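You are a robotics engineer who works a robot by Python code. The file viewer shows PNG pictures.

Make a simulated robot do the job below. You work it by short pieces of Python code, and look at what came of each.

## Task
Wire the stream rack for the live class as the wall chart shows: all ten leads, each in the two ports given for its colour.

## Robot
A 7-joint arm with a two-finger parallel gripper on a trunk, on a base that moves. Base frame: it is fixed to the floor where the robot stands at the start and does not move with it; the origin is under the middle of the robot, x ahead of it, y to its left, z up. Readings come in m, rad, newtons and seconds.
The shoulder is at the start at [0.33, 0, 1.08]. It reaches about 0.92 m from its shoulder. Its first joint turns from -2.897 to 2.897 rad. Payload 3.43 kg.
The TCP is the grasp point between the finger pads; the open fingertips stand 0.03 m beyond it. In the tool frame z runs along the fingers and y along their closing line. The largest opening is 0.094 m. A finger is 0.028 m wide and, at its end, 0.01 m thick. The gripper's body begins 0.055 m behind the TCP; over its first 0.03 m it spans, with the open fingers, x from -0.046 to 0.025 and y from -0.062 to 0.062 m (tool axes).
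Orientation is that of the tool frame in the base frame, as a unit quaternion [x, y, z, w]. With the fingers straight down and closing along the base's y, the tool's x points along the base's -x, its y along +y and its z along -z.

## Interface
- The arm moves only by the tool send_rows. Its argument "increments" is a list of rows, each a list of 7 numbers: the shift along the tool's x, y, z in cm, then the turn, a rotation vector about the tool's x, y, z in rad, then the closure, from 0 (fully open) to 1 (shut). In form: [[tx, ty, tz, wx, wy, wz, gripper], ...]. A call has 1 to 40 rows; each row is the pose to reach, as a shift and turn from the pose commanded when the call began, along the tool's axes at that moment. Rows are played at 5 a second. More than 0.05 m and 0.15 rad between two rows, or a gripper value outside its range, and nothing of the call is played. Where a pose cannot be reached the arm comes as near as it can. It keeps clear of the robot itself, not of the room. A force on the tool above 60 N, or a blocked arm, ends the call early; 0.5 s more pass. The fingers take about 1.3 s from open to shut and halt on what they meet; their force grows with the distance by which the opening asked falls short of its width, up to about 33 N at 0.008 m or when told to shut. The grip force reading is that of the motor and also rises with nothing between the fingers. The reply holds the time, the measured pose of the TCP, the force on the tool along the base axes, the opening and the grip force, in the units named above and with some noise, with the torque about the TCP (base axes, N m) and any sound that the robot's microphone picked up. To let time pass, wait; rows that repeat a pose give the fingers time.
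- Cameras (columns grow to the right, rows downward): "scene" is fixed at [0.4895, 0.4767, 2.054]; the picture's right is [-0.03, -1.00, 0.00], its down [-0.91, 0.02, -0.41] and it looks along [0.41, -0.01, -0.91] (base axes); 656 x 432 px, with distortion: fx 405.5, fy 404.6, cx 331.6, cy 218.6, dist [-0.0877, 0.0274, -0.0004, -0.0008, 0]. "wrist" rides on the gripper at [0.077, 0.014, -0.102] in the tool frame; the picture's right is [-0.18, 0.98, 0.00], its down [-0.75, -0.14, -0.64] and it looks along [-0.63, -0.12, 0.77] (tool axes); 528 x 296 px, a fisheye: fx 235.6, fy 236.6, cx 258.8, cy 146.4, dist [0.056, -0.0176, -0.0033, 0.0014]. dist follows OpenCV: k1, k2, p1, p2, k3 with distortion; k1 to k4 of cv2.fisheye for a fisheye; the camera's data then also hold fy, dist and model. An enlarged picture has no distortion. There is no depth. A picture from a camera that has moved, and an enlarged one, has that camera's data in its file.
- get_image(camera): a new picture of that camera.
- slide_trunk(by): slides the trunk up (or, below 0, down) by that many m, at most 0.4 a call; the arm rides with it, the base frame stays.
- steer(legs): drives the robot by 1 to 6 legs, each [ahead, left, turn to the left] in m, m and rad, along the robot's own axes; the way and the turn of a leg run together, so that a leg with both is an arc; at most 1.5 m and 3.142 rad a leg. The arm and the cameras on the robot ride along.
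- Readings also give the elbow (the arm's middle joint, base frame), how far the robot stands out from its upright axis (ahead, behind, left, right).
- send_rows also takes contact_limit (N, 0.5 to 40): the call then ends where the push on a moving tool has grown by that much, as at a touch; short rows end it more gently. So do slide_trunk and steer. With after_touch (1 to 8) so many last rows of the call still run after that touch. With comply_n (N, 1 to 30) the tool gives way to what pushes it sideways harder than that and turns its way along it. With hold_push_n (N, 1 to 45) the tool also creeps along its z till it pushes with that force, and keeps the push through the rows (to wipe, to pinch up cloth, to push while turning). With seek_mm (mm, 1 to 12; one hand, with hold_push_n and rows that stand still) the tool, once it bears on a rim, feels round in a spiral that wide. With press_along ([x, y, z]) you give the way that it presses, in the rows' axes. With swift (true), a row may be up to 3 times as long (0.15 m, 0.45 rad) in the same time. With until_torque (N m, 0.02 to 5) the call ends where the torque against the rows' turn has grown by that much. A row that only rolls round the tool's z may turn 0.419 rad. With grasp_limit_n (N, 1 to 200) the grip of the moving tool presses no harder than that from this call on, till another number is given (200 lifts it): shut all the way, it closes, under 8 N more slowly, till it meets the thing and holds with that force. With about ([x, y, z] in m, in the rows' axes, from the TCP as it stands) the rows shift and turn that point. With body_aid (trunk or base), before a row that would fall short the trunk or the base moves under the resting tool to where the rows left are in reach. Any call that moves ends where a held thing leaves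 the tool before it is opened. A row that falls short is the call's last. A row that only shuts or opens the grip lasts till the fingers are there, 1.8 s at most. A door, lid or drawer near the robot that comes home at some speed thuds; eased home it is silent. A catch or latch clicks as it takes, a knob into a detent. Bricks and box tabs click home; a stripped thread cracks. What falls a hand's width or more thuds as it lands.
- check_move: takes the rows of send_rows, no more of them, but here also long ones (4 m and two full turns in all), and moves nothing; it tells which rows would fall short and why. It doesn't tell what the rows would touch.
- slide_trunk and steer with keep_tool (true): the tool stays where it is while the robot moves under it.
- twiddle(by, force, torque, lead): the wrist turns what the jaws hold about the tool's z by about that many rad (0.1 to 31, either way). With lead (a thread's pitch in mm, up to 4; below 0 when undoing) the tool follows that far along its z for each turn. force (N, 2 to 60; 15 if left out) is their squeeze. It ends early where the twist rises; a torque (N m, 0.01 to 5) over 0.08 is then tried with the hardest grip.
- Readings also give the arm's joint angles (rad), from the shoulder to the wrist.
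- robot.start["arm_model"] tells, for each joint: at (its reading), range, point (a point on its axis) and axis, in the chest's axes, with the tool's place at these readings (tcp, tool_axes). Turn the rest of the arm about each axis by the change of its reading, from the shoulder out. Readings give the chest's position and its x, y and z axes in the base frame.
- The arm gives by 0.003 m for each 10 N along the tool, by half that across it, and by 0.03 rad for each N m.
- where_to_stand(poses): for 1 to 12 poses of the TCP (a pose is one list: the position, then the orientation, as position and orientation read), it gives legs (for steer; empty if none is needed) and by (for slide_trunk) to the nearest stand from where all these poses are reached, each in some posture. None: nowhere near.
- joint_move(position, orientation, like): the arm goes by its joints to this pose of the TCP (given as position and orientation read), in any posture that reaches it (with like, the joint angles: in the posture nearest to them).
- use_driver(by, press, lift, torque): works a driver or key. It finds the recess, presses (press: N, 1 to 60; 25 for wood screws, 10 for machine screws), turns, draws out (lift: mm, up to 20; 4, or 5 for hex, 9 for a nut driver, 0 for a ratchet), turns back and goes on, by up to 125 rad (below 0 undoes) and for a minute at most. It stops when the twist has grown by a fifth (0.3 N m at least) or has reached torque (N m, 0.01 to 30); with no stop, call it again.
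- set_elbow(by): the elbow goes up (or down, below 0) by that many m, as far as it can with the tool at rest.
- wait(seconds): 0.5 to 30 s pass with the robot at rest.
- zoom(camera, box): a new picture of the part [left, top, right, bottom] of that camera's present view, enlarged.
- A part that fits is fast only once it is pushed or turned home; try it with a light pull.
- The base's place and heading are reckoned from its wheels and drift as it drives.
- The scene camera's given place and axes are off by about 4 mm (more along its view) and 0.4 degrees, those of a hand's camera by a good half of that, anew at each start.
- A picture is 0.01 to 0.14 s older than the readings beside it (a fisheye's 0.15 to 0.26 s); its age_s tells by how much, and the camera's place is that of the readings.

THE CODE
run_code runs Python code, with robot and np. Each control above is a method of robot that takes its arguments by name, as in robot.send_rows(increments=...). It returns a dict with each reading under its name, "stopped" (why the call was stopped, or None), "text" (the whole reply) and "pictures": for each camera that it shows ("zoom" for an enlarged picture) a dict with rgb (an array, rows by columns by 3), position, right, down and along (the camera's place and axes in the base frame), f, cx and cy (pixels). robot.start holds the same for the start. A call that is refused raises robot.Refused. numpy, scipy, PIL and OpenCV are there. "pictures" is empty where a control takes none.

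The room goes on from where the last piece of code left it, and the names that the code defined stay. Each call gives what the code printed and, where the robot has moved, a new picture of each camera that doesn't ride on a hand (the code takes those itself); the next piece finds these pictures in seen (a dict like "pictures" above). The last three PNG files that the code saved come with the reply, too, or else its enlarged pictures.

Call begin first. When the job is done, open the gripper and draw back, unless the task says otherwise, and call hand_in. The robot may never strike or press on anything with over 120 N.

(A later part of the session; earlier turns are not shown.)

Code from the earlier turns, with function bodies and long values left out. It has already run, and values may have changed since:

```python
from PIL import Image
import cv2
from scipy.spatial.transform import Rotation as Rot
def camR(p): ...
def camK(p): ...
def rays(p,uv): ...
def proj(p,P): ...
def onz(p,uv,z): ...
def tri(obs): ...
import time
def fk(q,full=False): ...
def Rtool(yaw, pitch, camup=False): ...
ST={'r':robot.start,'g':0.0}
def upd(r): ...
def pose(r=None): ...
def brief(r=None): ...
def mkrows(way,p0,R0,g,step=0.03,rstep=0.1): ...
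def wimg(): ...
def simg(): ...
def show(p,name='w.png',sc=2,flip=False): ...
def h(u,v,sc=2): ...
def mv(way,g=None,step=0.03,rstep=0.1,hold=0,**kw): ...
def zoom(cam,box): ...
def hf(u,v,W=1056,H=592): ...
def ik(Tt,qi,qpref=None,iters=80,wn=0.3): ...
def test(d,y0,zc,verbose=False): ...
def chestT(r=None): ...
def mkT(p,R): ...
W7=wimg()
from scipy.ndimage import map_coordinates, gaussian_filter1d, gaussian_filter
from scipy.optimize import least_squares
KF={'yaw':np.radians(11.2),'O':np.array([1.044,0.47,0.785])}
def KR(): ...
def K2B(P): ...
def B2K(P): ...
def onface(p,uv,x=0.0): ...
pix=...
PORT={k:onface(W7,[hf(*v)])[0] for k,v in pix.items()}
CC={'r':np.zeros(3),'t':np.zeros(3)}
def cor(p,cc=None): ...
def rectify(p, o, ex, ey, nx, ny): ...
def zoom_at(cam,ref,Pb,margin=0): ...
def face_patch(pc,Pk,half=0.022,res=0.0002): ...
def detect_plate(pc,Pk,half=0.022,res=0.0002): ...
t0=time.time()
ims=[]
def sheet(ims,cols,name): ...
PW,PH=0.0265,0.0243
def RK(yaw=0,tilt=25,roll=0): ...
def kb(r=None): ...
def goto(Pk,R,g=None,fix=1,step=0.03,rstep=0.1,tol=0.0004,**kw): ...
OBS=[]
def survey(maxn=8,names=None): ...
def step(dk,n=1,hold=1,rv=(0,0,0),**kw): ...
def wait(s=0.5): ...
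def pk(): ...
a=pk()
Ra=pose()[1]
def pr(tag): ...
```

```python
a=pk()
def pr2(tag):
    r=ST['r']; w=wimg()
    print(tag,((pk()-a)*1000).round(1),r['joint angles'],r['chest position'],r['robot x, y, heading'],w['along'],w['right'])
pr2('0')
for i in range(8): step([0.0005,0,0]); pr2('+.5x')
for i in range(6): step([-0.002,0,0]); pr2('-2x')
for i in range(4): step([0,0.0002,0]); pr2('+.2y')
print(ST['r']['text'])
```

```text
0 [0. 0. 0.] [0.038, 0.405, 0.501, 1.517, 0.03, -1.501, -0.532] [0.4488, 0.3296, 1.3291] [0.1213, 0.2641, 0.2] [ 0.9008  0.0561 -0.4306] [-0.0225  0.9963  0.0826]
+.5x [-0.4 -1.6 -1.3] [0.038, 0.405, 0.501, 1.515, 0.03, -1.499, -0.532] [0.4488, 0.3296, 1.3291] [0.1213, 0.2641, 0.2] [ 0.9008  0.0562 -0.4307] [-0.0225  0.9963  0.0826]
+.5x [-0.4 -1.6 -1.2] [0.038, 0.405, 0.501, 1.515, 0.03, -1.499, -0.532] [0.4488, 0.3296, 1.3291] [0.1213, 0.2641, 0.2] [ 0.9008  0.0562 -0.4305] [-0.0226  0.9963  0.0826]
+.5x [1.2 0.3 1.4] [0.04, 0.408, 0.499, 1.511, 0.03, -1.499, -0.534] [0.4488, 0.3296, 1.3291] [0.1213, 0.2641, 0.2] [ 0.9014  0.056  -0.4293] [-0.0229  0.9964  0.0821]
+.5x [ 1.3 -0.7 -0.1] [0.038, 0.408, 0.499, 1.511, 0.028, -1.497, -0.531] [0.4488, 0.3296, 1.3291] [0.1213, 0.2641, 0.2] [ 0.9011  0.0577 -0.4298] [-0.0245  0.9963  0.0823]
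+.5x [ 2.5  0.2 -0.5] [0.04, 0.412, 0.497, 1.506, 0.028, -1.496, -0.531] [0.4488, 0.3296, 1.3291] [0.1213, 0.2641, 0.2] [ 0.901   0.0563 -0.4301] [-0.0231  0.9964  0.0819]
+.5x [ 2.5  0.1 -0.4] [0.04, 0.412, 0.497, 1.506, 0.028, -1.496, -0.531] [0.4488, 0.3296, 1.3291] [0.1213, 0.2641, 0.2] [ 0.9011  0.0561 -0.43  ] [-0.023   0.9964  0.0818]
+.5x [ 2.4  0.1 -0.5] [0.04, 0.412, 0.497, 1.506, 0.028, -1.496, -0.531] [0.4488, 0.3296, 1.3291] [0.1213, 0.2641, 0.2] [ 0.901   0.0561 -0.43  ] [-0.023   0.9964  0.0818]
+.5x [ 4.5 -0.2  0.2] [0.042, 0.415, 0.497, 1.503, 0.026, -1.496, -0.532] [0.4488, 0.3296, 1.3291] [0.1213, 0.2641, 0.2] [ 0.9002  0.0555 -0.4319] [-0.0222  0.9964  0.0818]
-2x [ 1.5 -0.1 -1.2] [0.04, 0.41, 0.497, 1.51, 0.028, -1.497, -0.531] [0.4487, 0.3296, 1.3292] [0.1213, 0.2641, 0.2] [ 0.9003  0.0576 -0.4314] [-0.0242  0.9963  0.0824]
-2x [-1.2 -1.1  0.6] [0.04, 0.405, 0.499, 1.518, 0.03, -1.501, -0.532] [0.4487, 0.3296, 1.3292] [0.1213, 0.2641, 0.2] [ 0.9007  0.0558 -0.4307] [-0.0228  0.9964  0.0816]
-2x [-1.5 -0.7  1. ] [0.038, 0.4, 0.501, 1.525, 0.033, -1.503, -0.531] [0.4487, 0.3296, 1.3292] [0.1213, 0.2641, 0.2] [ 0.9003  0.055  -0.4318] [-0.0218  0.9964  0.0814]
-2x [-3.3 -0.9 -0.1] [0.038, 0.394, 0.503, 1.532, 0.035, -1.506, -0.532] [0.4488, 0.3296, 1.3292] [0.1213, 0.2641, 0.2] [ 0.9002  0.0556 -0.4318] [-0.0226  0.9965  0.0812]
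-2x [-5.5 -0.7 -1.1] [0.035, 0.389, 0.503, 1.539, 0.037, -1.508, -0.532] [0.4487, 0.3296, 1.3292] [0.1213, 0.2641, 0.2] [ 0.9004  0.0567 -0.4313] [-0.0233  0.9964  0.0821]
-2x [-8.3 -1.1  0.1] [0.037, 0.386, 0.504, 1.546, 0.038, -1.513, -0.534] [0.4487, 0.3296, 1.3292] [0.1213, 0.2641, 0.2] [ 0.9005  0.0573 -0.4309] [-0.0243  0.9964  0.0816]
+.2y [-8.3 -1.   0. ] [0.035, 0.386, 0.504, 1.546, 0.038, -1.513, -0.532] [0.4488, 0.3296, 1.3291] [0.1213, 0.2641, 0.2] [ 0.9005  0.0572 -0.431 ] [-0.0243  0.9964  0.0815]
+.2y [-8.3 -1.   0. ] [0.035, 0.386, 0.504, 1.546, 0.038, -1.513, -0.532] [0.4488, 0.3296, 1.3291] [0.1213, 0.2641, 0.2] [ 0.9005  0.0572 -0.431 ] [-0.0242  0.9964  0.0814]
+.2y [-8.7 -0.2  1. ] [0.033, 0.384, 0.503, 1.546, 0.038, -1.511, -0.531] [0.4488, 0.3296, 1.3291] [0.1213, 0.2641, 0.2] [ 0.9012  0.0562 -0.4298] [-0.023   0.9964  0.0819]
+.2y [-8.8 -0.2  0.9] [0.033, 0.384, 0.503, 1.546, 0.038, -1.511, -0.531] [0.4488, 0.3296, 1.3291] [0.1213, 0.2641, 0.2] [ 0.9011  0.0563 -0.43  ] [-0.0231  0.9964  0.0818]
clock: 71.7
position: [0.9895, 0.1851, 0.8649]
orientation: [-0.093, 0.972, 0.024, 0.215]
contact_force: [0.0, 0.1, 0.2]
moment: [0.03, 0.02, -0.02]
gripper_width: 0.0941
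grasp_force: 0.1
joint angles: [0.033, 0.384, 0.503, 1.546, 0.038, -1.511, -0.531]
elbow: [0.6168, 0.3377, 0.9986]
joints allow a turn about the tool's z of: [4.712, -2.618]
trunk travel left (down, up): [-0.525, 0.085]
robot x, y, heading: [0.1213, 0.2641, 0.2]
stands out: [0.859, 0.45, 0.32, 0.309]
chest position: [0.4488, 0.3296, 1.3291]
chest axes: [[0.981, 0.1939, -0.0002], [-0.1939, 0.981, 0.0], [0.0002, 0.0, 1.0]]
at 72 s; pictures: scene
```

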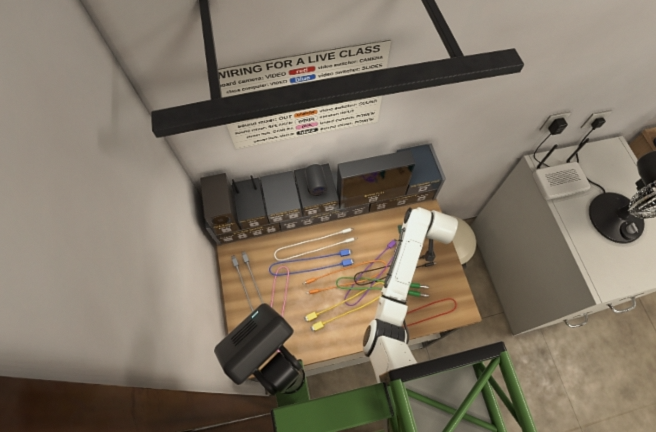

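```python
CMD={}
def resync(): CMD['p'],CMD['R']=pose(); CMD['n']=1
resync()
def blend(r,ok=True):
    p,R=pose(r)
    e=p-CMD['p']; rv=Rot.from_matrix(R@CMD['R'].T).as_rotvec()
    if (not ok) or r['stopped'] or np.linalg.norm(e)>0.008 or np.linalg.norm(rv)>0.05: resync(); return
    if np.linalg.norm(r.get('mean force',r['contact_force']))<2.0:
        CMD['n']=min(CMD['n']+1,4); k=1/CMD['n']
        CMD['p']=CMD['p']+k*e; CMD['R']=Rot.from_rotvec(rv*k).as_matrix()@CMD['R']
def mv(way,g=None,step=0.03,rstep=0.1,hold=0,**kw):
    if g is None: g=ST['g']
    rows=mkrows(way,CMD['p'],CMD['R'],g,step,rstep); rows+= [rows[-1]]*hold
    assert len(rows)<=40,len(rows)
    r=upd(robot.send_rows(increments=rows,**kw)); ST['g']=g
    far=np.linalg.norm(np.array(way[-1][0])-CMD['p'])
    CMD['p'],CMD['R']=np.array(way[-1][0],float),way[-1][1]
    if far>0.1: CMD['n']=min(CMD['n'],2)
    blend(r,ok=not any(k in kw for k in('hold_push_n','comply_n','seek_mm')))
    return r
def goto(Pk,R=None,g=None,step=0.03,rstep=0.1,hold=1,**kw):
    return mv([(K2B(Pk),CMD['R'] if R is None else R)],g,step,rstep,hold,**kw)
def step(dk,**kw): return goto(B2K(CMD['p'])+np.array(dk,float),**kw)
def blank(): Image.new('RGB',(8,8)).save('none.png')
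for v in [([-0.12,-0.27,0.15],0,35,0),([-0.14,-0.2,0.14],30,35,0),([-0.14,-0.2,0.14],-30,35,0),([-0.14,-0.1,0.14],0,40,35),([-0.14,-0.1,0.14],0,40,-35),([-0.08,-0.05,0.13],0,30,0),([-0.14,0.08,0.14],0,35,0)]:
    goto(v[0],RK(*v[1:])); kb(); print(B2K(pose()[0])-v[0], survey(7))
blank()
```

```text
t 73.0 K [-0.1189 -0.2701  0.1487] yaw 0.1 tilt 34.8 F [ 0.4 -0.1 -0.7] w 0.0941 gf 0.0 q [ 0.02  0.33  0.53  1.81  0.14 -1.57 -0.53] elb [-0.46 -0.04  0.2 ] stop None []
[ 0.0011 -0.0001 -0.0013] ['pc_cap', 'net_up', 'pc_net', 'pc_vid', 'sw_str']
t 74.9 K [-0.1381 -0.1993  0.1396] yaw 30.1 tilt 34.7 F [ 0.1  0.6 -0.2] w 0.0941 gf 0.1 q [ 0.04  0.27  0.48  1.88  0.4  -1.78 -0.89] elb [-0.48 -0.05  0.2 ] stop None []
[ 0.0019  0.0007 -0.0004] ['mon_in', 'sw_str', 'pc_vid', 'sw_scr', 'pc_cap']
t 77.5 K [-0.1407 -0.1998  0.1403] yaw -30.2 tilt 35.0 F [-0.1  0.8  0.7] w 0.0941 gf 0.0 q [-0.23  0.13  0.41  1.92 -0.25 -1.46  0.29] elb [-0.53 -0.02  0.18] stop None []
[-0.0007  0.0002  0.0003] ['net_up', 'pc_net', 'pc_cap', 'sw_str']
t 78.7 K [-0.1404 -0.0997  0.1389] yaw -28.1 tilt 39.9 F [ 0.2 -0.2 -0.8] w 0.0941 gf 0.3 q [-0.32 -0.01  0.35  2.08  0.02 -1.37  0.58] elb [-0.58 -0.02  0.17] stop None []
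[-0.0004  0.0003 -0.0011] []
t 81.7 K [-0.1408 -0.0993  0.1392] yaw 28.4 tilt 40.0 F [ 0.4 -0.3 -0.5] w 0.0941 gf 0.0 q [-0.31 -0.01  0.35  2.08  0.03 -1.37 -0.64] elb [-0.58 -0.02  0.17] stop None []
[-0.0008  0.0007 -0.0008] ['sw_str', 'sw_scr', 'pc_vid']
t 83.6 K [-0.0792 -0.0493  0.1309] yaw -0.1 tilt 30.0 F [ 0.3 -0.1 -0.7] w 0.0941 gf 0.1 q [-0.44  0.25  0.42  1.81 -0.11 -1.51 -0.02] elb [-0.49  0.02  0.19] stop None []
[0.0008 0.0007 0.0009] ['sw_scr', 'sw_str', 'cam_vid', 'sw_cam', 'pc_vid']
t 85.3 K [-0.1401  0.0803  0.1415] yaw -0.1 tilt 35.0 F [ 0.4  0.3 -0.5] w 0.0941 gf 0.0 q [-0.69  0.07  0.25  1.98 -0.26 -1.48  0.38] elb [-0.56  0.01  0.18] stop None []
[-0.0001  0.0003  0.0015] ['sw_cam', 'cam_pow', 'hub_cam', 'sw_snd', 'sw_sli', 'cam_vid']
at 85 s; pictures: scene, none.png
```

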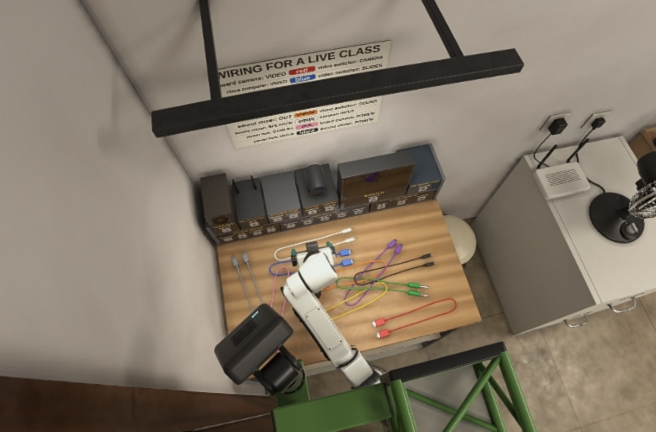

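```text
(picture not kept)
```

```python
for v in [([-0.14,0.10,0.14],0,40,-30),([-0.14,0.10,0.14],0,40,30),([-0.09,0.14,0.09],0,25,0),([-0.13,0.2,0.14],0,35,0),([-0.12,0.24,0.13],30,35,0),([-0.09,0.24,0.09],25,25,0)]:
    goto(v[0],RK(*v[1:])); kb(); print(B2K(pose()[0])-v[0], survey(7))
    if v[0][1]==0.2: Zarm=zoom('scene',[200,200,380,320]); Wl=wimg()
names=list(PORT)
def solve(OBS):
    def unpack(x):
        cc={'r':x[:3],'t':x[3:6]}; pw,ph=x[6:8]; return cc,pw,ph,x[8:].reshape(-1,3)
    def res(x):
        cc,pw,ph,Ps=unpack(x); out=[]
        off=np.array([[0,pw/2,ph/2],[0,pw/2,-ph/2],[0,-pw/2,ph/2],[0,-pw/2,-ph/2]])
        for k,Z,uv in OBS:
            Zc=cor(Z,cc); P=K2B(Ps[names.index(k)]+off)
            d=np.linalg.norm(P.mean(0)-Zc['position'])
            out.append(((proj(Zc,P)-uv)/Z['f']*d*1000).ravel())
        out.append((Ps[:,0]-np.polyval(np.polyfit(Ps[:,1],Ps[:,0],1),Ps[:,1]))*1000*2)
        return np.concatenate(out)
    x0=np.r_[CC['r'],CC['t'],PW,PH,np.array([PORT[k] for k in names]).ravel()]
    s=least_squares(res,x0,x_scale=0.001,loss='soft_l1',f_scale=0.3)
    cov=np.linalg.pinv(s.jac.T@s.jac)*np.mean(s.fun**2)*4
    return unpack(s.x),s.fun,np.sqrt(np.diag(cov))
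(cc,pw,ph,Ps),f,sd=solve(OBS)
print(cc,pw,ph,'rms',np.sqrt(np.mean(f**2)),np.abs(f).max(),len(OBS),sd[:8])
for k,P,s_ in zip(names,Ps,sd[8:].reshape(-1,3)): print(k,P,s_*1000,sum(o[0]==k for o in OBS))
show(Zarm,'a.png',1.5); show(Wl,'b.png',flip=True)
```

```text
t 86.9 K [-0.1406  0.1003  0.1405] yaw 23.7 tilt 40.0 F [-0.2  0.4 -0.3] w 0.0941 gf 0.1 q [-0.7   0.03  0.19  1.96 -0.34 -1.38 -0.05] elb [-0.57  0.01  0.18] stop None []
[-0.0006  0.0003  0.0005] ['sw_snd', 'hub_cam', 'sw_cam']
t 89.6 K [-0.1405  0.1007  0.1403] yaw -23.8 tilt 40.1 F [-0.3 -0.4 -0.1] w 0.0941 gf 0.1 q [-0.7   0.03  0.19  1.97 -0.33 -1.37  0.99] elb [-0.57  0.    0.18] stop None []
[-0.0005  0.0007  0.0003] ['sw_cam', 'cam_pow', 'sw_snd', 'sw_sli', 'hub_cam', 'mx_out']
t 91.4 K [-0.0887  0.1393  0.0891] yaw 0.0 tilt 24.9 F [ 0.9 -1.   0.1] w 0.0941 gf 0.1 q [-0.62  0.29  0.16  1.59 -0.23 -1.48  0.43] elb [-0.49  0.06  0.2 ] stop None []
[ 0.0013 -0.0007 -0.0009] ['sw_snd', 'mx_mic', 'sw_scr']
t 92.6 K [-0.13    0.2004  0.1399] yaw -0.1 tilt 35.1 F [0.1 0.4 1. ] w 0.0941 gf 0.0 q [-0.75  0.22  0.07  1.77 -0.39 -1.48  0.61] elb [-0.53  0.06  0.19] stop None []
[ 0.      0.0004 -0.0001] ['mx_out', 'hub_mix', 'mx_pow', 'mic_out', 'sw_snd']
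t 94.5 K [-0.1201  0.2387  0.1285] yaw 30.1 tilt 34.9 F [-0.3 -0.5 -0.6] w 0.0941 gf 0.0 q [-0.67  0.23  0.05  1.77 -0.07 -1.39  0.08] elb [-0.51  0.05  0.19] stop None []
[-0.0001 -0.0013 -0.0015] ['mx_mic', 'spk_in', 'mx_spk', 'mx_pow', 'mic_out', 'mx_out']
t 95.3 K [-0.0906  0.2386  0.0901] yaw 25.1 tilt 24.9 F [0.5 0.2 0.7] w 0.0941 gf 0.1 q [-0.69  0.37  0.12  1.5  -0.1  -1.43  0.12] elb [-0.48  0.08  0.21] stop None []
[-0.0006 -0.0014  0.0001] ['mx_mic', 'mx_pow', 'mx_spk']
{'r': array([ 0.0117,  0.0084, -0.0007]), 't': array([-0.0032,  0.0011, -0.0003])} 0.02717926079757947 0.025258931770933805 rms 0.9540022150050564 4.425236493235036 69 [0.006  0.0054 0.0029 0.0019 0.0025 0.0016 0.0004 0.0004]
mx_spk [0.0047 0.3353 0.0249] [3.4493 2.5565 3.7424] 2
mx_mic [0.0044 0.2871 0.0251] [4.0603 2.4844 3.7951] 3
mx_pow [0.0047 0.2366 0.026 ] [2.8296 1.4046 3.1189] 3
mx_out [0.0053 0.1908 0.0267] [3.7501 1.8972 3.2021] 4
sw_snd [0.0041 0.1256 0.0274] [3.2406 1.2744 3.262 ] 5
sw_cam [0.0045 0.0678 0.0275] [2.0361 1.1255 2.5441] 6
sw_sli [0.0057 0.0089 0.0268] [4.3337 2.0455 3.8547] 4
sw_scr [ 0.0048 -0.0491  0.0259] [1.308  1.2427 2.3713] 6
sw_str [ 0.0045 -0.1075  0.0271] [1.5699 1.0849 2.3953] 6
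pc_vid [ 0.005  -0.1878  0.0271] [1.37   1.1354 2.2271] 6
pc_cap [ 0.0047 -0.2603  0.0276] [1.6762 1.1376 2.3042] 5
pc_net [ 0.0047 -0.333   0.0278] [2.2448 1.656  2.5022] 3
spk_in [0.0047 0.323  0.0981] [3.375  2.482  2.7871] 1
mic_out [0.0047 0.2349 0.0991] [2.8398 2.8809 2.9717] 2
hub_mix [0.0047 0.1613 0.1002] [2.4098 1.4989 2.6116] 1
hub_cam [0.0046 0.1108 0.0996] [2.4886 1.4003 2.4677] 3
cam_pow [0.0047 0.0492 0.0994] [1.815  1.5541 2.3688] 3
cam_vid [ 0.0048 -0.007   0.0993] [1.6366 1.4336 2.4666] 3
mon_in [ 0.0047 -0.1529  0.0993] [1.5225 1.6512 2.4315] 1
net_up [ 0.0047 -0.3229  0.0999] [2.3446 1.8121 2.27  ] 2
at 95 s; pictures: scene, a.png, b.png
```

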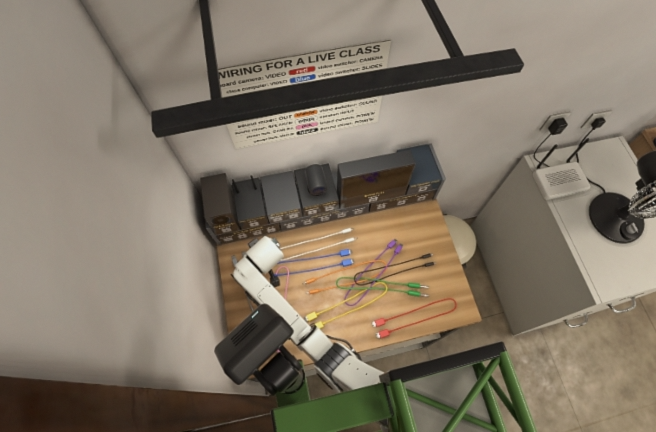

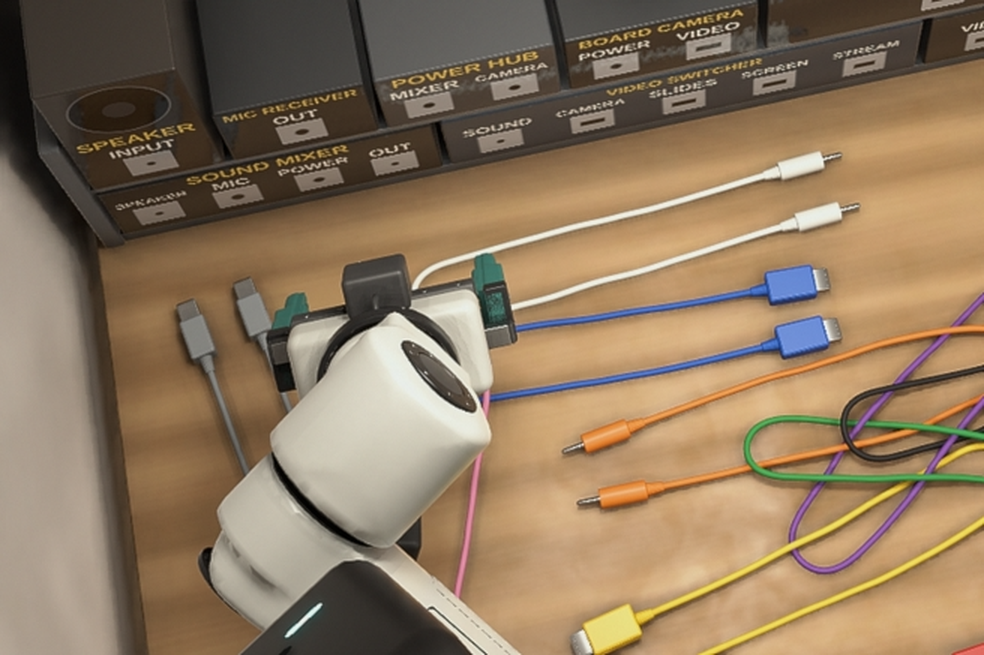

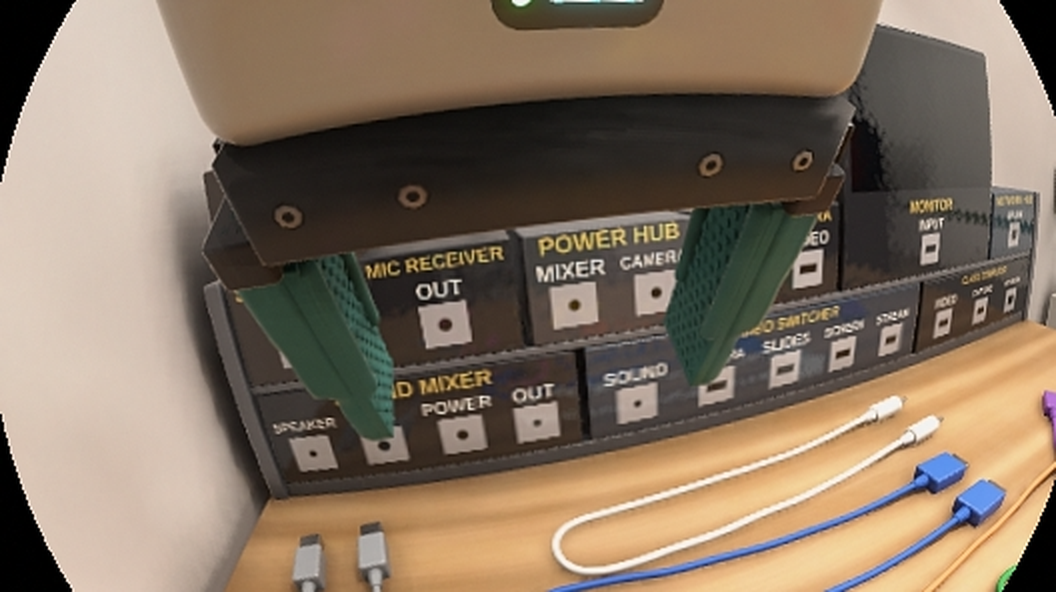

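```python
fr=f[:8*len(OBS)].reshape(-1,4,2)
last=None
for (k,Z,uv),e in zip(OBS,fr):
    key=tuple(Z['position'].round(3))
    if key!=last: print('view',B2K(Z['position'])); last=key
    print('   ',k,e.mean(0).round(2),'shape',np.abs(e-e.mean(0)).max().round(2),Z['f'],Z['cx'],Z['cy'])
```

```text
view [-0.3025 -0.0089  0.2562]
    sw_scr [ 0.57 -0.78] shape 0.14 1969.7 361.1 995.2
    cam_vid [0.61 0.12] shape 0.08 1969.7 75.6 677.9
    sw_sli [0.46 1.15] shape 0.21 1969.7 38.5 1057.9
    sw_str [ 0.14 -0.21] shape 0.12 1969.7 659.6 938.7
    cam_pow [0.57 0.46] shape 0.12 1969.7 -261.6 738.5
    sw_cam [1.16 1.29] shape 0.18 1969.7 -294.5 1122.2
    pc_vid [-0.25 -0.37] shape 0.2 1969.7 1067.3 863.4
view [-0.274   0.0115  0.1608]
    sw_scr [ 2.5  -2.61] shape 0.13 1969.7 423.8 222.5
    sw_sli [ 2.6  -1.26] shape 0.09 1969.7 55.2 276.9
    sw_cam [ 3.54 -1.22] shape 0.17 1969.7 -329.0 330.7
    mx_out [ 0.8  -1.15] shape 0.35 1969.7 -1206.2 460.4
view [-0.2735 -0.1826  0.1594]
    pc_cap [1.57 1.89] shape 0.2 1969.7 456.7 194.3
    pc_vid [2.07 1.76] shape 0.09 1969.7 6.6 263.8
view [-0.2137 -0.2565  0.1409]
    pc_cap [ 0.05 -0.14] shape 0.16 1969.7 14.5 324.5
    pc_net [ 0.14 -0.06] shape 0.15 1969.7 588.5 230.9
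view [-0.2394 -0.2566  0.1897]
    pc_cap [-0.43 -0.07] shape 0.18 1969.7 101.8 909.5
    net_up [-0.32 -0.18] shape 0.22 1969.7 510.6 362.6
    pc_net [-0.52 -0.28] shape 0.16 1969.7 604.7 815.9
    pc_vid [-0.11 -0.04] shape 0.16 1969.7 -425.2 1012.4
    sw_str [-0.57  0.11] shape 0.25 1905.5 -1016.7 1099.3
view [-0.253  -0.2481  0.1794]
    mon_in [ 0. -0.] shape 0.15 1969.7 315.1 259.1
    sw_str [0.37 0.45] shape 0.16 1969.7 107.0 680.5
    pc_vid [ 0.44 -0.1 ] shape 0.15 1969.7 594.7 726.0
    sw_scr [-0.1  0.1] shape 0.18 1969.7 -185.2 655.4
    pc_cap [-0.11 -0.72] shape 0.29 1969.7 1134.8 769.3
view [-0.2385 -0.1267  0.1795]
    net_up [0.45 0.15] shape 0.09 1969.7 296.2 210.0
    pc_net [0.47 0.39] shape 0.05 1969.7 376.7 587.9
    pc_cap [0.16 0.23] shape 0.08 1969.7 22.3 755.8
    sw_str [ 0.15 -0.92] shape 0.12 1377.7 -760.0 1012.3
view [-0.2609 -0.133   0.1722]
    sw_str [-0.43 -0.55] shape 0.57 1969.7 426.9 899.5
    sw_scr [-0.89  0.52] shape 0.53 1969.7 75.6 751.1
    pc_vid [-0.3  -3.71] shape 0.72 1969.7 990.0 1144.7
view [-0.1987 -0.0355  0.1805]
    sw_scr [-0.12 -0.01] shape 0.15 1969.7 222.0 838.9
    sw_str [-0.13  0.86] shape 0.08 1969.7 676.8 762.0
    cam_vid [0.02 0.19] shape 0.18 1969.7 -234.9 347.5
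    sw_cam [-0.39  1.46] shape 0.29 1805.3 -697.8 960.5
    pc_vid [0.07 1.28] shape 0.09 1969.7 1269.6 663.7
view [-0.2605  0.0941  0.1804]
    sw_cam [-0.18 -0.12] shape 0.09 1969.7 295.7 750.5
    cam_pow [-0.89 -0.38] shape 0.08 1969.7 368.4 277.9
    hub_cam [-0.16 -0.11] shape 0.09 1969.7 -58.2 338.6
    sw_snd [-0.44 -0.01] shape 0.09 1969.7 -91.1 815.9
    sw_sli [-0.89 -0.34] shape 0.1 1969.7 670.0 688.8
    cam_vid [-1.34 -0.57] shape 0.15 1969.7 750.0 219.4
view [-0.2622  0.0735  0.17  ]
    sw_snd [-0.43  1.23] shape 0.59 1969.7 208.9 819.0
    hub_cam [-2.03  0.54] shape 0.51 1969.7 418.6 392.4
    sw_cam [ 0.16 -1.  ] shape 0.67 1969.7 591.6 949.2
view [-0.2512  0.1493  0.1801]
    sw_cam [-0.11  0.1 ] shape 0.17 1969.7 265.4 787.6
    cam_pow [-0.02 -0.04] shape 0.14 1969.7 149.3 319.2
    sw_snd [-0.67 -0.19] shape 0.14 1969.7 -56.6 1042.2
    sw_sli [-0.3   0.64] shape 0.13 1969.7 539.9 570.2
    hub_cam [ 0.4  -0.65] shape 0.17 1969.7 -213.5 557.1
    mx_out [-2.51  0.72] shape 0.34 1808.5 -438.9 1316.5
view [-0.2015  0.1527  0.1483]
    sw_snd [1.42 1.25] shape 0.26 1969.7 307.7 393.0
    mx_mic [-1.53  0.34] shape 0.32 1638.7 -916.1 563.5
    sw_scr [-0.86  0.17] shape 0.43 1969.7 1627.7 194.8
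view [-0.252   0.2144  0.1808]
    mx_out [-0.45 -0.18] shape 0.26 1969.7 291.5 786.6
    hub_mix [-0. -0.] shape 0.09 1969.7 461.4 287.9
    mx_pow [-2.27 -0.4 ] shape 0.28 1969.7 -43.6 846.2
    mic_out [-1.82 -0.39] shape 0.15 1969.7 -84.3 372.6
    sw_snd [ 0.23 -0.86] shape 0.16 1969.7 728.6 709.8
view [-0.2332  0.1896  0.169 ]
    mx_mic [ 0.35 -0.56] shape 0.15 1969.7 352.7 714.5
    spk_in [-0.  0.] shape 0.12 1969.7 70.4 238.7
    mx_spk [-0.1  -0.42] shape 0.17 1969.7 53.1 689.9
    mx_pow [0.14 0.01] shape 0.13 1969.7 700.9 752.6
    mic_out [0.53 0.58] shape 0.09 1969.7 709.2 237.2
    mx_out [1.77 0.85] shape 0.14 1969.7 1105.0 792.3
view [-0.1993  0.2038  0.149 ]
    mx_mic [0.45 0.2 ] shape 0.16 1969.7 153.0 382.5
    mx_pow [0.13 0.67] shape 0.11 1969.7 550.8 412.3
    mx_spk [0.1  0.45] shape 0.19 1969.7 -191.0 364.7
at 95 s; pictures: none, as the robot has not moved
```

```python
OBS_old=OBS; OBS=OBS_old[:7]
def wait(s=0.5):
    r=upd(robot.wait(seconds=s)); return r
VIEWS=[([-0.09,0.24,0.09],25,25,0),([-0.12,0.24,0.13],30,35,0),([-0.13,0.2,0.14],0,35,0),([-0.07,0.2,0.07],0,25,0),([-0.14,0.12,0.14],0,45,35),([-0.14,0.10,0.14],0,45,-35),([-0.07,0.09,0.07],0,25,0),([-0.07,0.08,0.14],0,28,0),([-0.07,-0.02,0.07],0,25,0),([-0.12,-0.02,0.14],-35,35,0)]
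for v in VIEWS:
    goto(v[0],RK(*v[1:])); wait(0.8); print(v,(pk()-v[0]), survey(7))
blank()
```

```text
([-0.09, 0.24, 0.09], 25, 25, 0) [-0.001  -0.0014 -0.0001] ['mx_mic', 'mx_pow', 'mx_spk']
([-0.12, 0.24, 0.13], 30, 35, 0) [-0.      0.0007  0.    ] ['mx_mic', 'spk_in', 'mx_spk', 'mx_pow', 'mic_out', 'mx_out']
([-0.13, 0.2, 0.14], 0, 35, 0) [ 0.001   0.0004 -0.0003] ['mx_out', 'hub_mix', 'mx_pow', 'mic_out', 'sw_snd']
([-0.07, 0.2, 0.07], 0, 25, 0) [-0.0007 -0.0001 -0.0003] ['mx_out', 'mx_pow']
([-0.14, 0.12, 0.14], 0, 45, 35) [ 0.0002 -0.0007 -0.0015] ['cam_pow', 'sw_snd', 'sw_cam', 'hub_cam', 'sw_sli']
([-0.14, 0.1, 0.14], 0, 45, -35) [-0.0008  0.0012  0.0002] ['sw_snd', 'hub_mix', 'hub_cam', 'sw_cam', 'mx_out', 'mic_out']
([-0.07, 0.09, 0.07], 0, 25, 0) [ 0.0006 -0.0005 -0.0005] ['sw_cam', 'sw_snd']
([-0.07, 0.08, 0.14], 0, 28, 0) [-0.0002  0.0005  0.0011] ['sw_cam', 'cam_pow', 'hub_cam', 'sw_snd', 'sw_sli']
([-0.07, -0.02, 0.07], 0, 25, 0) [0.0001 0.0008 0.0005] ['sw_scr', 'sw_sli']
([-0.12, -0.02, 0.14], -35, 35, 0) [ 0.0004  0.0003 -0.0016] ['sw_str', 'mon_in', 'pc_vid', 'sw_scr', 'pc_cap', 'sw_sli']
at 120 s; pictures: scene, none.png
```

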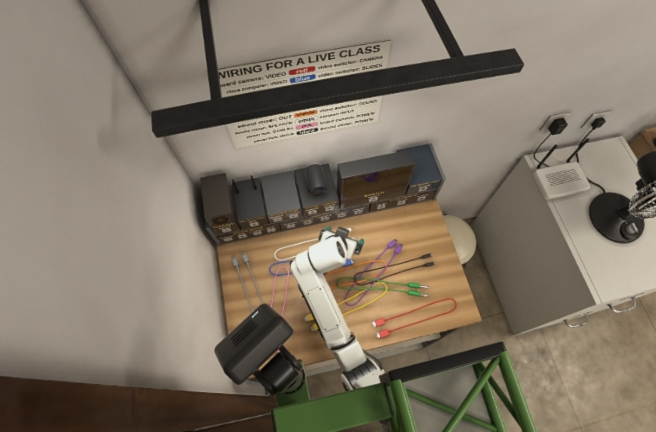

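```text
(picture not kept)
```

```python
VIEWS=[([-0.12,-0.08,0.14],35,35,0),([-0.07,-0.14,0.14],0,28,0),([-0.07,-0.14,0.07],0,25,0),([-0.14,-0.2,0.14],0,45,35),([-0.14,-0.2,0.14],0,45,-35),([-0.07,-0.28,0.07],0,25,0),([-0.08,-0.29,0.15],0,30,0),([-0.2,-0.24,0.2],0,35,0)]
for v in VIEWS:
    goto(v[0],RK(*v[1:])); wait(0.8); print(v,(pk()-v[0]), survey(7))
(cc,pw,ph,Ps),f,sd=solve(OBS)
print(cc,pw,ph,'rms',np.sqrt(np.mean(f**2)),np.abs(f).max(),len(OBS),sd[:8])
for k,P,s_ in zip(names,Ps,sd[8:].reshape(-1,3)): print(k,P,s_*1000,sum(o[0]==k for o in OBS))
def report(f):
    fr=f[:8*len(OBS)].reshape(-1,4,2); last=None
    for (k,Z,uv),e in zip(OBS,fr):
        key=tuple(Z['position'].round(3))
        if key!=last: print('\nview',B2K(Z['position']),end=' '); last=key
        print(k,e.mean(0).round(1),end=' ')
report(f); blank()
```

```text
([-0.12, -0.08, 0.14], 35, 35, 0) [0.0002 0.     0.0012] ['cam_vid', 'sw_sli', 'sw_scr', 'cam_pow', 'sw_cam']
([-0.07, -0.14, 0.14], 0, 28, 0) [-0.0006 -0.0004  0.0005] ['mon_in', 'sw_str', 'pc_vid', 'sw_scr', 'pc_cap', 'sw_sli', 'cam_vid']
([-0.07, -0.14, 0.07], 0, 25, 0) [ 0.     -0.0007 -0.0001] ['pc_vid', 'sw_str']
([-0.14, -0.2, 0.14], 0, 45, 35) [-0.0006  0.0007  0.0002] ['pc_cap', 'pc_vid', 'pc_net']
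([-0.14, -0.2, 0.14], 0, 45, -35) [ 0.0016 -0.0007 -0.0007] ['pc_vid', 'mon_in', 'pc_cap', 'sw_str', 'pc_net']
([-0.07, -0.28, 0.07], 0, 25, 0) [ 0.0005 -0.0005  0.0018] ['pc_cap', 'pc_net']
([-0.08, -0.29, 0.15], 0, 30, 0) [-0.0013  0.0001  0.0005] ['net_up', 'pc_net', 'pc_cap', 'pc_vid', 'mon_in']
([-0.2, -0.24, 0.2], 0, 35, 0) [-0.0003 -0.0013  0.0001] ['pc_cap', 'net_up', 'pc_vid', 'pc_net', 'sw_str', 'sw_scr']
{'r': array([0.0057, 0.0065, 0.0035]), 't': array([-0.0017,  0.0018,  0.    ])} 0.027148412357888802 0.02515790650741085 rms 0.5517952416591201 1.9567304862969856 84 [0.0019 0.0018 0.0014 0.0006 0.0008 0.0006 0.0002 0.0002]
mx_spk [0.004  0.336  0.0293] [1.2244 1.2037 2.6559] 2
mx_mic [0.0043 0.288  0.0295] [1.1219 1.0312 2.6799] 2
mx_pow [0.0046 0.2382 0.0295] [1.0309 0.8815 1.1994] 4
mx_out [0.0049 0.1916 0.0299] [0.9527 0.5101 0.9748] 4
sw_snd [0.0051 0.1256 0.0297] [0.7516 0.4138 0.8738] 5
sw_cam [0.0051 0.0675 0.0298] [0.8572 0.3973 0.8711] 6
sw_sli [0.0057 0.0099 0.0297] [0.4935 0.4265 0.8518] 7
sw_scr [ 0.0061 -0.0481  0.0293] [0.5987 0.4821 1.0417] 6
sw_str [ 0.0063 -0.1066  0.0296] [0.5985 0.459  0.8509] 6
pc_vid [ 0.0068 -0.1868  0.0293] [0.5976 0.4134 0.8406] 8
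pc_cap [ 0.0076 -0.259   0.0286] [0.9297 0.4748 0.942 ] 7
pc_net [ 0.0074 -0.3323  0.0286] [1.0361 0.7164 1.0204] 5
spk_in [0.0041 0.3239 0.1022] [1.195  1.0178 1.0239] 1
mic_out [0.0047 0.2364 0.1022] [1.1641 0.6085 0.8735] 3
hub_mix [0.0051 0.1613 0.1019] [1.0338 0.6876 0.8962] 2
hub_cam [0.0051 0.11   0.1016] [0.899  0.6494 0.8861] 3
cam_pow [0.0053 0.0493 0.1014] [0.8293 0.5389 0.8767] 4
cam_vid [ 0.0057 -0.0067  0.1021] [0.8437 0.6334 0.9125] 3
mon_in [ 0.0067 -0.1517  0.1017] [0.5731 0.4704 0.7689] 4
net_up [ 0.0075 -0.322   0.1008] [0.9785 0.8046 0.9682] 2

view [-0.3025 -0.0089  0.2562] sw_scr [ 0.7 -0.5] cam_vid [ 0.3 -0.1] sw_sli [ 0.7 -0.3] sw_str [ 0.3 -0.2] cam_pow [ 0.1 -0.9] sw_cam [ 0.  -0.4] pc_vid [ 0.1 -0.3] 
view [-0.1997  0.2037  0.1487] mx_mic [0.4 1.1] mx_pow [0.5 1.3] mx_spk [0.3 0.8] 
view [-0.2323  0.1927  0.1707] mx_mic [-0.3 -0.8] spk_in [ 0. -0.] mx_spk [-0.3 -1. ] mx_pow [-0.4 -0.8] mic_out [0.1 0.2] mx_out [-0.1 -0.3] 
view [-0.2517  0.215   0.1797] mx_out [-0.3  0.2] hub_mix [-0.2  0.2] mx_pow [-1.  -0.3] mic_out [-0.3  0.1] sw_snd [-0.3  0.2] 
view [-0.1837  0.2136  0.129 ] mx_out [1.7 0.8] mx_pow [1.2 0.4] 
view [-0.2513  0.1746  0.1727] cam_pow [ 0.5 -0.2] sw_snd [ 0.8 -0.1] sw_cam [0.5 0.1] hub_cam [0.4 0. ] sw_sli [ 1.  -0.1] 
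view [-0.2632  0.0667  0.1626] sw_snd [ 0.5 -0.1] hub_mix [ 0.4 -0.1] hub_cam [ 0.3 -0.3] sw_cam [ 0.4 -0. ] mx_out [ 0.3 -0.1] mic_out [ 0.4 -0.2] 
view [-0.1829  0.1038  0.1315] sw_cam [-0.1 -0.4] sw_snd [-0.1 -0.6] 
view [-0.1867  0.0945  0.1939] sw_cam [-0.5  0.2] cam_pow [-0.5  0.1] hub_cam [-0.6  0.2] sw_snd [-0.3  0.2] sw_sli [-0.2  0.3] 
view [-0.1847 -0.0039  0.1287] sw_scr [-1.1  1.8] sw_sli [-1.2  1.9] 
view [-0.211   0.0607  0.1797] sw_str [-0.6 -0.1] mon_in [-0.3 -0. ] pc_vid [-0.8 -0.1] sw_scr [-0.2 -0.8] pc_cap [-0.8 -0.3] sw_sli [-0.2 -0.6] 
view [-0.2282 -0.1392  0.18  ] cam_vid [-0.1  1.4] sw_sli [0.1 1.3] sw_scr [0.1 1.1] cam_pow [-0.2  0.5] sw_cam [-0.4  1. ] 
view [-0.1858 -0.1256  0.1947] mon_in [0.2 0.1] sw_str [-0.2  0. ] pc_vid [-0.3  0.1] sw_scr [-0.1 -0.4] pc_cap [-0.4  0. ] sw_sli [-0.2 -0.3] cam_vid [-0.2 -0.2] 
view [-0.1834 -0.1264  0.1314] pc_vid [ 0.9 -1. ] sw_str [ 0.9 -1.2] 
view [-0.251  -0.146   0.1754] pc_cap [ 0.8 -0.1] pc_vid [0.9 0.2] pc_net [0.3 0. ] 
view [-0.2629 -0.2342  0.1626] pc_vid [0.1 0.2] mon_in [0.2 0.1] pc_cap [ 0.3 -0.2] sw_str [-0.2  0.3] pc_net [ 0.4 -0.4] 
view [-0.1831 -0.2681  0.1301] pc_cap [0.7 0.3] pc_net [0.5 0.3] 
view [-0.1985 -0.2756  0.1996] net_up [-0.3 -0.1] pc_net [-1.  -0.1] pc_cap [-0.9 -0.1] pc_vid [-0.7 -0.2] mon_in [-0.2 -0.1] 
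view [-0.322  -0.2282  0.2397] pc_cap [-0.   0.3] net_up [0.3 0.1] pc_vid [0.1 0.5] pc_net [-0.3  0.2] sw_str [-0.1  0.7] sw_scr [-0.1  0.3]
at 142 s; pictures: scene, none.png
```

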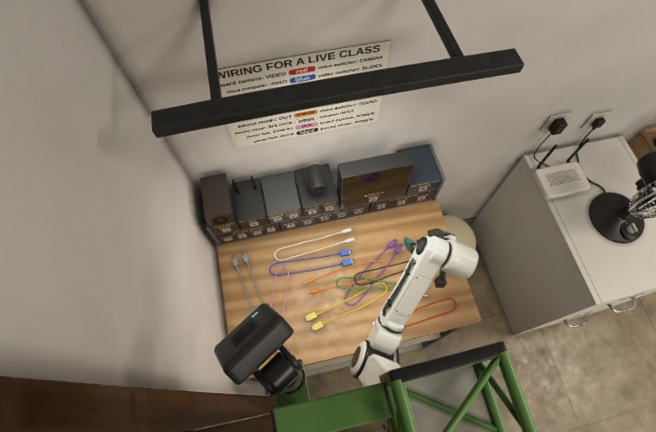

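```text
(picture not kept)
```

```python
from scipy.sparse import lil_matrix
vkeys=[]; vid=[]
for k,Z,uv in OBS:
    key=tuple(Z['position'].round(3))
    if not vkeys or vkeys[-1]!=key: vkeys.append(key)
    vid.append(len(vkeys)-1)
nv=len(vkeys); upper=np.array([PORT[k][2]>0.07 for k in names])
def shiftcam(Z,dt,dr,piv=None):
    q=dict(Z); R=Rot.from_rotvec(dr).as_matrix(); piv=Z['position'] if piv is None else piv
    q['position']=piv+R@(Z['position']-piv)+dt
    for a in('right','down','along'): q[a]=R@Z[a]
    return q
def res2(x):
    cc={'r':x[:3],'t':x[3:6]}; pw,ph,x0,sl,z0,z1,zs=x[6:13]; ys=x[13:33]; V=x[33:].reshape(-1,6); out=[]
    off=np.array([[0,pw/2,ph/2],[0,pw/2,-ph/2],[0,-pw/2,ph/2],[0,-pw/2,-ph/2]])
    for (k,Z,uv),vi in zip(OBS,vid):
        i=names.index(k); P=np.array([0,ys[i],z1 if upper[i] else z0])+off; P[:,0]=x0+sl*P[:,1]; P[:,2]+=zs*P[:,1]
        Zc=shiftcam(cor(Z,cc),V[vi,:3],V[vi,3:]); P=K2B(P); d=np.linalg.norm(P.mean(0)-Zc['position'])
        out.append(((proj(Zc,P)-uv)/Z['f']*d/0.00008).ravel())
    out.append((V/np.array([.0008]*3+[.002]*3)).ravel()); out.append(x[:3]/0.005); out.append(x[3:6]/0.0025)
    return np.concatenate(out)
x0=np.r_[cc['r'],cc['t'],pw,ph,0.0057,-0.005,0.0295,0.1018,0,Ps[:,1],np.zeros(nv*6)]
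t0=time.time(); s2=least_squares(res2,x0,x_scale=0.001,max_nfev=15); x=s2.x
sd=np.sqrt(np.diag(np.linalg.inv(s2.jac.T@s2.jac)))
print(time.time()-t0,'rms',np.sqrt(np.mean(s2.fun[:8*len(OBS)]**2))*0.08,'mm'); print(x[:13]*1000); print(sd[:13]*1000); print(dict(zip(names,(x[13:33]*1000).round(1))))
print((x[33:].reshape(-1,6)*1000).round(1))
```

```text
14.900651216506958 rms 0.025973844645107894 mm
[  3.0185   2.9288   0.232   -0.4032   0.546   -0.1736  27.116   25.1297   5.4594  -4.7237  28.7798 100.8614   0.1989]
[0.714  1.1018 0.6359 0.5475 0.8663 0.7697 0.0315 0.0306 0.6684 1.014  0.9899 0.982  0.3589]
{'mx_spk': np.float64(336.8), 'mx_mic': np.float64(288.8), 'mx_pow': np.float64(238.8), 'mx_out': np.float64(191.8), 'sw_snd': np.float64(125.7), 'sw_cam': np.float64(67.6), 'sw_sli': np.float64(9.6), 'sw_scr': np.float64(-48.5), 'sw_str': np.float64(-106.5), 'pc_vid': np.float64(-186.6), 'pc_cap': np.float64(-258.7), 'pc_net': np.float64(-331.7), 'spk_in': np.float64(324.8), 'mic_out': np.float64(236.8), 'hub_mix': np.float64(161.7), 'hub_cam': np.float64(110.7), 'cam_pow': np.float64(49.6), 'cam_vid': np.float64(-6.4), 'mon_in': np.float64(-151.6), 'net_up': np.float64(-321.8)}
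[[-0.2  0.5 -0.9  1.3  0.1 -0.4]
 [ 0.1  0.7  0.8  0.1 -1.3  0.6]
 [-0.9 -0.4 -0.2  0.6  1.3  0.3]
 [ 0.2 -0.3 -0.4 -0.9  0.6  0.5]
 [-0.1  0.8  0.5  1.  -0.6  0.6]
 [ 0.1  0.3 -0.   1.2  0.5 -0.5]
 [-0.4  0.4 -0.5 -1.1  0.1  1. ]
 [ 0.5 -0.3 -0.8 -1.2  0.6  0.2]
 [-0.2 -0.7  0.6  1.3  1.4 -0.9]
 [ 1.  -1.8  1.  -0.3 -1.4 -2. ]
 [-0.3 -0.2 -0.4 -0.4  0.8 -1.2]
 [ 0.3  0.1  0.4 -0.3 -0.9 -0.1]
 [-0.1 -0.2 -0.1 -0.8  0.  -0.5]
 [-0.2  0.1 -1.  -0.8  0.9  1.8]
 [ 0.2  0.5 -0.   0.2 -0.9 -0.7]
 [ 0.5  0.6 -0.2  0.6  0.8  0.1]
 [-0.   0.2  0.7  0.2 -1.   1. ]
 [-0.2 -0.9  0.5 -0.4  0.6  1.3]
 [-0.2  0.7  0.   0.2 -0.5 -0.6]]
at 142 s; pictures: none, as the robot has not moved
```

```python
CC={'r':x[:3].copy(),'t':x[3:6].copy()}; PW,PH=x[6:8]
PB={k:K2B([x[8]+x[9]*y_,y_,(x[11] if u_ else x[10])]) for k,y_,u_ in zip(names,x[13:33],upper)}
KF['O']=K2B([x[8],0,0]); KF['yaw']+=-x[9]
PORT={k:B2K(v)*[0,1,1] for k,v in PB.items()}
print(KF,np.degrees(KF['yaw']))
OFF=np.array([[0,PW/2,PH/2],[0,PW/2,-PH/2],[0,-PW/2,PH/2],[0,-PW/2,-PH/2]])
# hole centre and size relative to each plate, from the stored close views
HOLE={}
for k in names:
    es=[]
    for (kk,Z,uv),vi in zip(OBS,vid):
        if kk!=k: continue
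        V=x[33:].reshape(-1,6)[vi]; Zc=shiftcam(cor(Z),V[:3],V[3:])
        im=face_patch(Zc,PORT[k],0.011,0.00005).astype(float).mean(2); n=len(im); c=n//2
        lo=np.median(im[c-20:c+20,c-20:c+20]); hi=np.median(im[20:60]); m=(im<(lo+hi)/2).astype(np.uint8)
        _,lab=cv2.connectedComponents(m); mm=lab==lab[c,c]; yy,xx=np.nonzero(mm)
        es.append([-(xx.mean()-c)*.05,-(yy.mean()-c)*.05,mm[c-10:c+10].sum()/20*.05,mm[:,c-10:c+10].sum()/20*.05])
    HOLE[k]=np.median(es,0); print(k,PORT[k],HOLE[k].round(2))
def locate(ks,Zs):
    """pose correction (dt,dr about camera) from plates ks in zooms Zs"""
    obs=[]
    for Z in Zs:
        Zc=cor(Z); H,W=Z['rgb'].shape[:2]
        for k in ks:
            uv=proj(Zc,K2B(PORT[k]+OFF))
            if uv.min()<0 or uv[:,0].max()>W or uv[:,1].max()>H: continue
            c,_=detect_plate(Zc,PORT[k])
            if c is not None: obs.append((k,Zc,proj(Zc,K2B(c))))
    if not obs: return None
    def res(v):
        o=[]
        for k,Zc,uv in obs:
            P=K2B(PORT[k]+OFF); d=np.linalg.norm(P.mean(0)-Zc['position'])
            o.append(((proj(shiftcam(Zc,v[:3],v[3:]),P)-uv)/Zc['f']*d/0.00006).ravel())
        return np.concatenate(o+[v[:3]/0.002,v[3:]/0.003])
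    s=least_squares(res,np.zeros(6),x_scale=0.001)
    return s.x,[o[0] for o in obs],np.sqrt(np.mean(s.fun[:-6]**2))*0.06,obs[0][1]['position']
def truepose(L):
    v,_,_,c=L; p,R=pose(); dR=Rot.from_rotvec(v[3:]).as_matrix(); return c+dR@(p-c)+v[:3],dR@R
goto([-0.06,-0.22,0.06],RK(0,25)); wait(0.8)
a=pk(); log=[]
for d in [(0,0,0)]+[(0,.0005,0)]*5+[(0,-.0005,0)]*5+[(0,0,.0005)]*4+[(0,0,-.0005)]*4+[(.002,0,0)]*4:
    p,R=CMD['p'].copy(),CMD['R'].copy(); step(d); CMD['p']=p+KR()@np.array(d); CMD['R']=R; wait(0.5)
    L=locate(['pc_vid','pc_cap'],[zoom('wrist',[170,60,350,200])])
    print('cmd',((B2K(CMD['p'])-a)*1000).round(1),'read',((pk()-a)*1000).round(1),'true',((B2K(truepose(L)[0])-a)*1000).round(1),L[1],round(L[2],3))
blank()
```

```text
{'yaw': np.float64(0.2002005899749706), 'O': array([1.0494, 0.4711, 0.785 ])} 11.470648861594913
mx_spk [0.     0.3368 0.0288] [ 0.23 -0.08  4.66  4.45]
mx_mic [0.     0.2888 0.0288] [ 0.24 -0.06  7.68  7.47]
mx_pow [0.     0.2388 0.0288] [ 0.07 -0.07  6.72  6.61]
mx_out [0.     0.1918 0.0288] [-0.01 -0.16  4.62  4.48]
sw_snd [0.     0.1257 0.0288] [ 0.05 -0.1   4.62  4.44]
sw_cam [0.     0.0676 0.0288] [ 0.02 -0.11 15.3   5.75]
sw_sli [0.     0.0096 0.0288] [ 0.08 -0.19 15.3   5.76]
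sw_scr [-0.     -0.0485  0.0288] [ 0.11 -0.16 15.29  5.76]
sw_str [-0.     -0.1065  0.0288] [ 0.07 -0.2  13.33  5.76]
pc_vid [-0.     -0.1866  0.0288] [ 0.01 -0.22 15.31  5.76]
pc_cap [-0.     -0.2587  0.0288] [-0.01 -0.24 13.32  5.76]
pc_net [-0.     -0.3317  0.0288] [-0.12 -0.21 13.1   9.12]
spk_in [0.     0.3248 0.1009] [ 0.22 -0.    4.67  4.46]
mic_out [0.     0.2368 0.1009] [0.13 0.01 7.68 7.5 ]
hub_mix [0.     0.1617 0.1009] [0.08 0.01 6.7  6.57]
hub_cam [0.     0.1107 0.1009] [ 0.1  -0.01  6.72  6.6 ]
cam_pow [0.     0.0496 0.1009] [ 0.05 -0.07  6.71  6.59]
cam_vid [-0.     -0.0064  0.1009] [ 0.24 -0.08 15.28  5.74]
mon_in [-0.     -0.1516  0.1009] [ 0.1  -0.11 15.27  5.74]
net_up [-0.     -0.3218  0.1009] [-0.02 -0.15 13.11  9.11]
cmd [-0.1 -0.8 -0.2] read [-0.1  0.   0. ] true [ 0.6  0.2 -0.9] ['pc_vid', 'pc_cap'] 0.033
cmd [-0.1 -0.3 -0.2] read [-0.1  0.   0. ] true [ 0.6  0.2 -1. ] ['pc_vid', 'pc_cap'] 0.033
cmd [-0.1  0.2 -0.2] read [ 0.7  0.9 -0.6] true [ 1.5 -0.2  0.3] ['pc_vid', 'pc_cap'] 0.035
cmd [-0.1  0.7 -0.2] read [-0.8  0.7 -1. ] true [ 0.5 -0.5 -0.5] ['pc_vid', 'pc_cap'] 0.033
cmd [-0.1  1.2 -0.2] read [ 0.3 -0.2 -0.6] true [ 0.6  0.6 -1.5] ['pc_vid', 'pc_cap'] 0.035
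cmd [-0.1  1.7 -0.2] read [-0.5  0.8 -0.5] true [ 0.1  0.2 -1.2] ['pc_vid', 'pc_cap'] 0.033
cmd [-0.1  1.2 -0.2] read [-0.4  0.8 -0.4] true [ 0.2  0.2 -1.1] ['pc_vid', 'pc_cap'] 0.034
cmd [-0.1  0.7 -0.2] read [ 0.6 -0.3  0.3] true [ 1.4 -0.3 -0.4] ['pc_vid', 'pc_cap'] 0.035
cmd [-0.1  0.2 -0.2] read [ 0.6 -0.3  0.3] true [ 1.4 -0.3 -0.4] ['pc_vid', 'pc_cap'] 0.036
cmd [-0.1 -0.3 -0.2] read [ 0.2 -0.5 -0.3] true [-0.  -0.2 -0.3] ['pc_vid', 'pc_cap'] 0.032
cmd [-0.1 -0.8 -0.2] read [ 0.2 -0.5 -0.3] true [ 0.  -0.2 -0.3] ['pc_vid', 'pc_cap'] 0.033
cmd [-0.1 -0.8  0.3] read [ 0.2 -0.5  1.6] true [ 0.8 -0.7  2.1] ['pc_vid', 'pc_cap'] 0.033
cmd [-0.1 -0.8  0.8] read [ 0.2 -0.5  1.5] true [ 0.7 -0.7  2. ] ['pc_vid', 'pc_cap'] 0.033
cmd [-0.1 -0.8  1.3] read [ 0.4 -0.5  2.1] true [ 0.2 -0.6  2. ] ['pc_vid', 'pc_cap'] 0.034
cmd [-0.1 -0.8  1.8] read [ 0.7 -2.3  2.1] true [ 0.9 -3.   1.6] ['pc_vid', 'pc_cap'] 0.033
cmd [-0.1 -0.8  1.3] read [ 0.7 -2.3  2. ] true [ 0.9 -3.   1.5] ['pc_vid', 'pc_cap'] 0.033
cmd [-0.1 -0.8  0.8] read [-0.9 -2.1 -0.4] true [-1.5 -0.6 -0.7] ['pc_vid', 'pc_cap'] 0.033
cmd [-0.1 -0.8  0.3] read [-0.9 -2.1 -0.4] true [-1.5 -0.6 -0.7] ['pc_vid', 'pc_cap'] 0.033
cmd [-0.1 -0.8 -0.2] read [-0.7 -2.1 -0.8] true [-1.4 -0.7 -1.1] ['pc_vid', 'pc_cap'] 0.033
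cmd [ 1.9 -0.8 -0.2] read [ 1.5 -0.6 -1.4] true [ 2.4 -1.5 -2. ] ['pc_vid', 'pc_cap'] 0.037
cmd [ 3.9 -0.8 -0.2] read [ 4.9 -1.  -1.7] true [ 4.7 -0.4 -1.7] ['pc_vid', 'pc_cap'] 0.034
cmd [ 5.9 -0.8 -0.2] read [ 6.3 -2.  -0.9] true [ 7.4 -2.1 -1. ] ['pc_vid', 'pc_cap'] 0.035
cmd [ 7.9 -0.8 -0.2] read [ 7.6 -0.7 -0.8] true [ 8.8 -1.5 -0.7] ['pc_vid', 'pc_cap'] 0.034
at 168 s; pictures: scene, none.png
```

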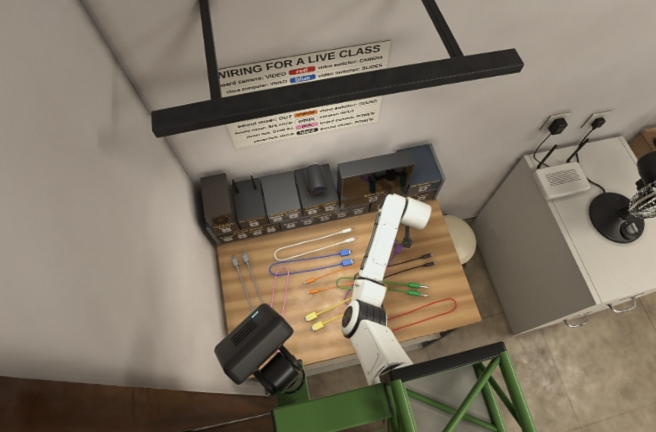

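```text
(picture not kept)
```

```python
goto([-0.10,-0.30,0.07],RK(0,25)); wait(0.8)
w=cor(wimg()); p,R=pose()
print('cam in tool',R.T@(w['position']-p),R.T@camR(w))
ims=[]
for sy in (1,-1):
    pts=[p+R@np.array([a,sy*0.047,b]) for a in(-.02,.02) for b in(-.04,.04)]
    Z=cor(zoom_at('wrist',w,pts))
    im=rectify(Z,p+R@np.array([-0.025,sy*0.047,-0.04]),R[:,0]*1e-4,R[:,2]*1e-4,500,800).copy()
    for i in range(0,500,50): cv2.line(im,(i,0),(i,799),(255,255,0) if i==250 else (160,160,160),1)
    for j in range(0,800,100): cv2.line(im,(0,j),(499,j),(255,255,0) if j==400 else (160,160,160),1)
    ims.append(im)
sheet(ims,2,'a.png')
show(wimg(),'b.png',flip=True)
```

```text
cam in tool [ 0.0767  0.0138 -0.1021] [[-0.1834 -0.7567 -0.6276]
 [ 0.983  -0.1422 -0.1157]
 [-0.0017 -0.6381  0.7699]]
at 170 s; pictures: scene, a.png, b.png
```

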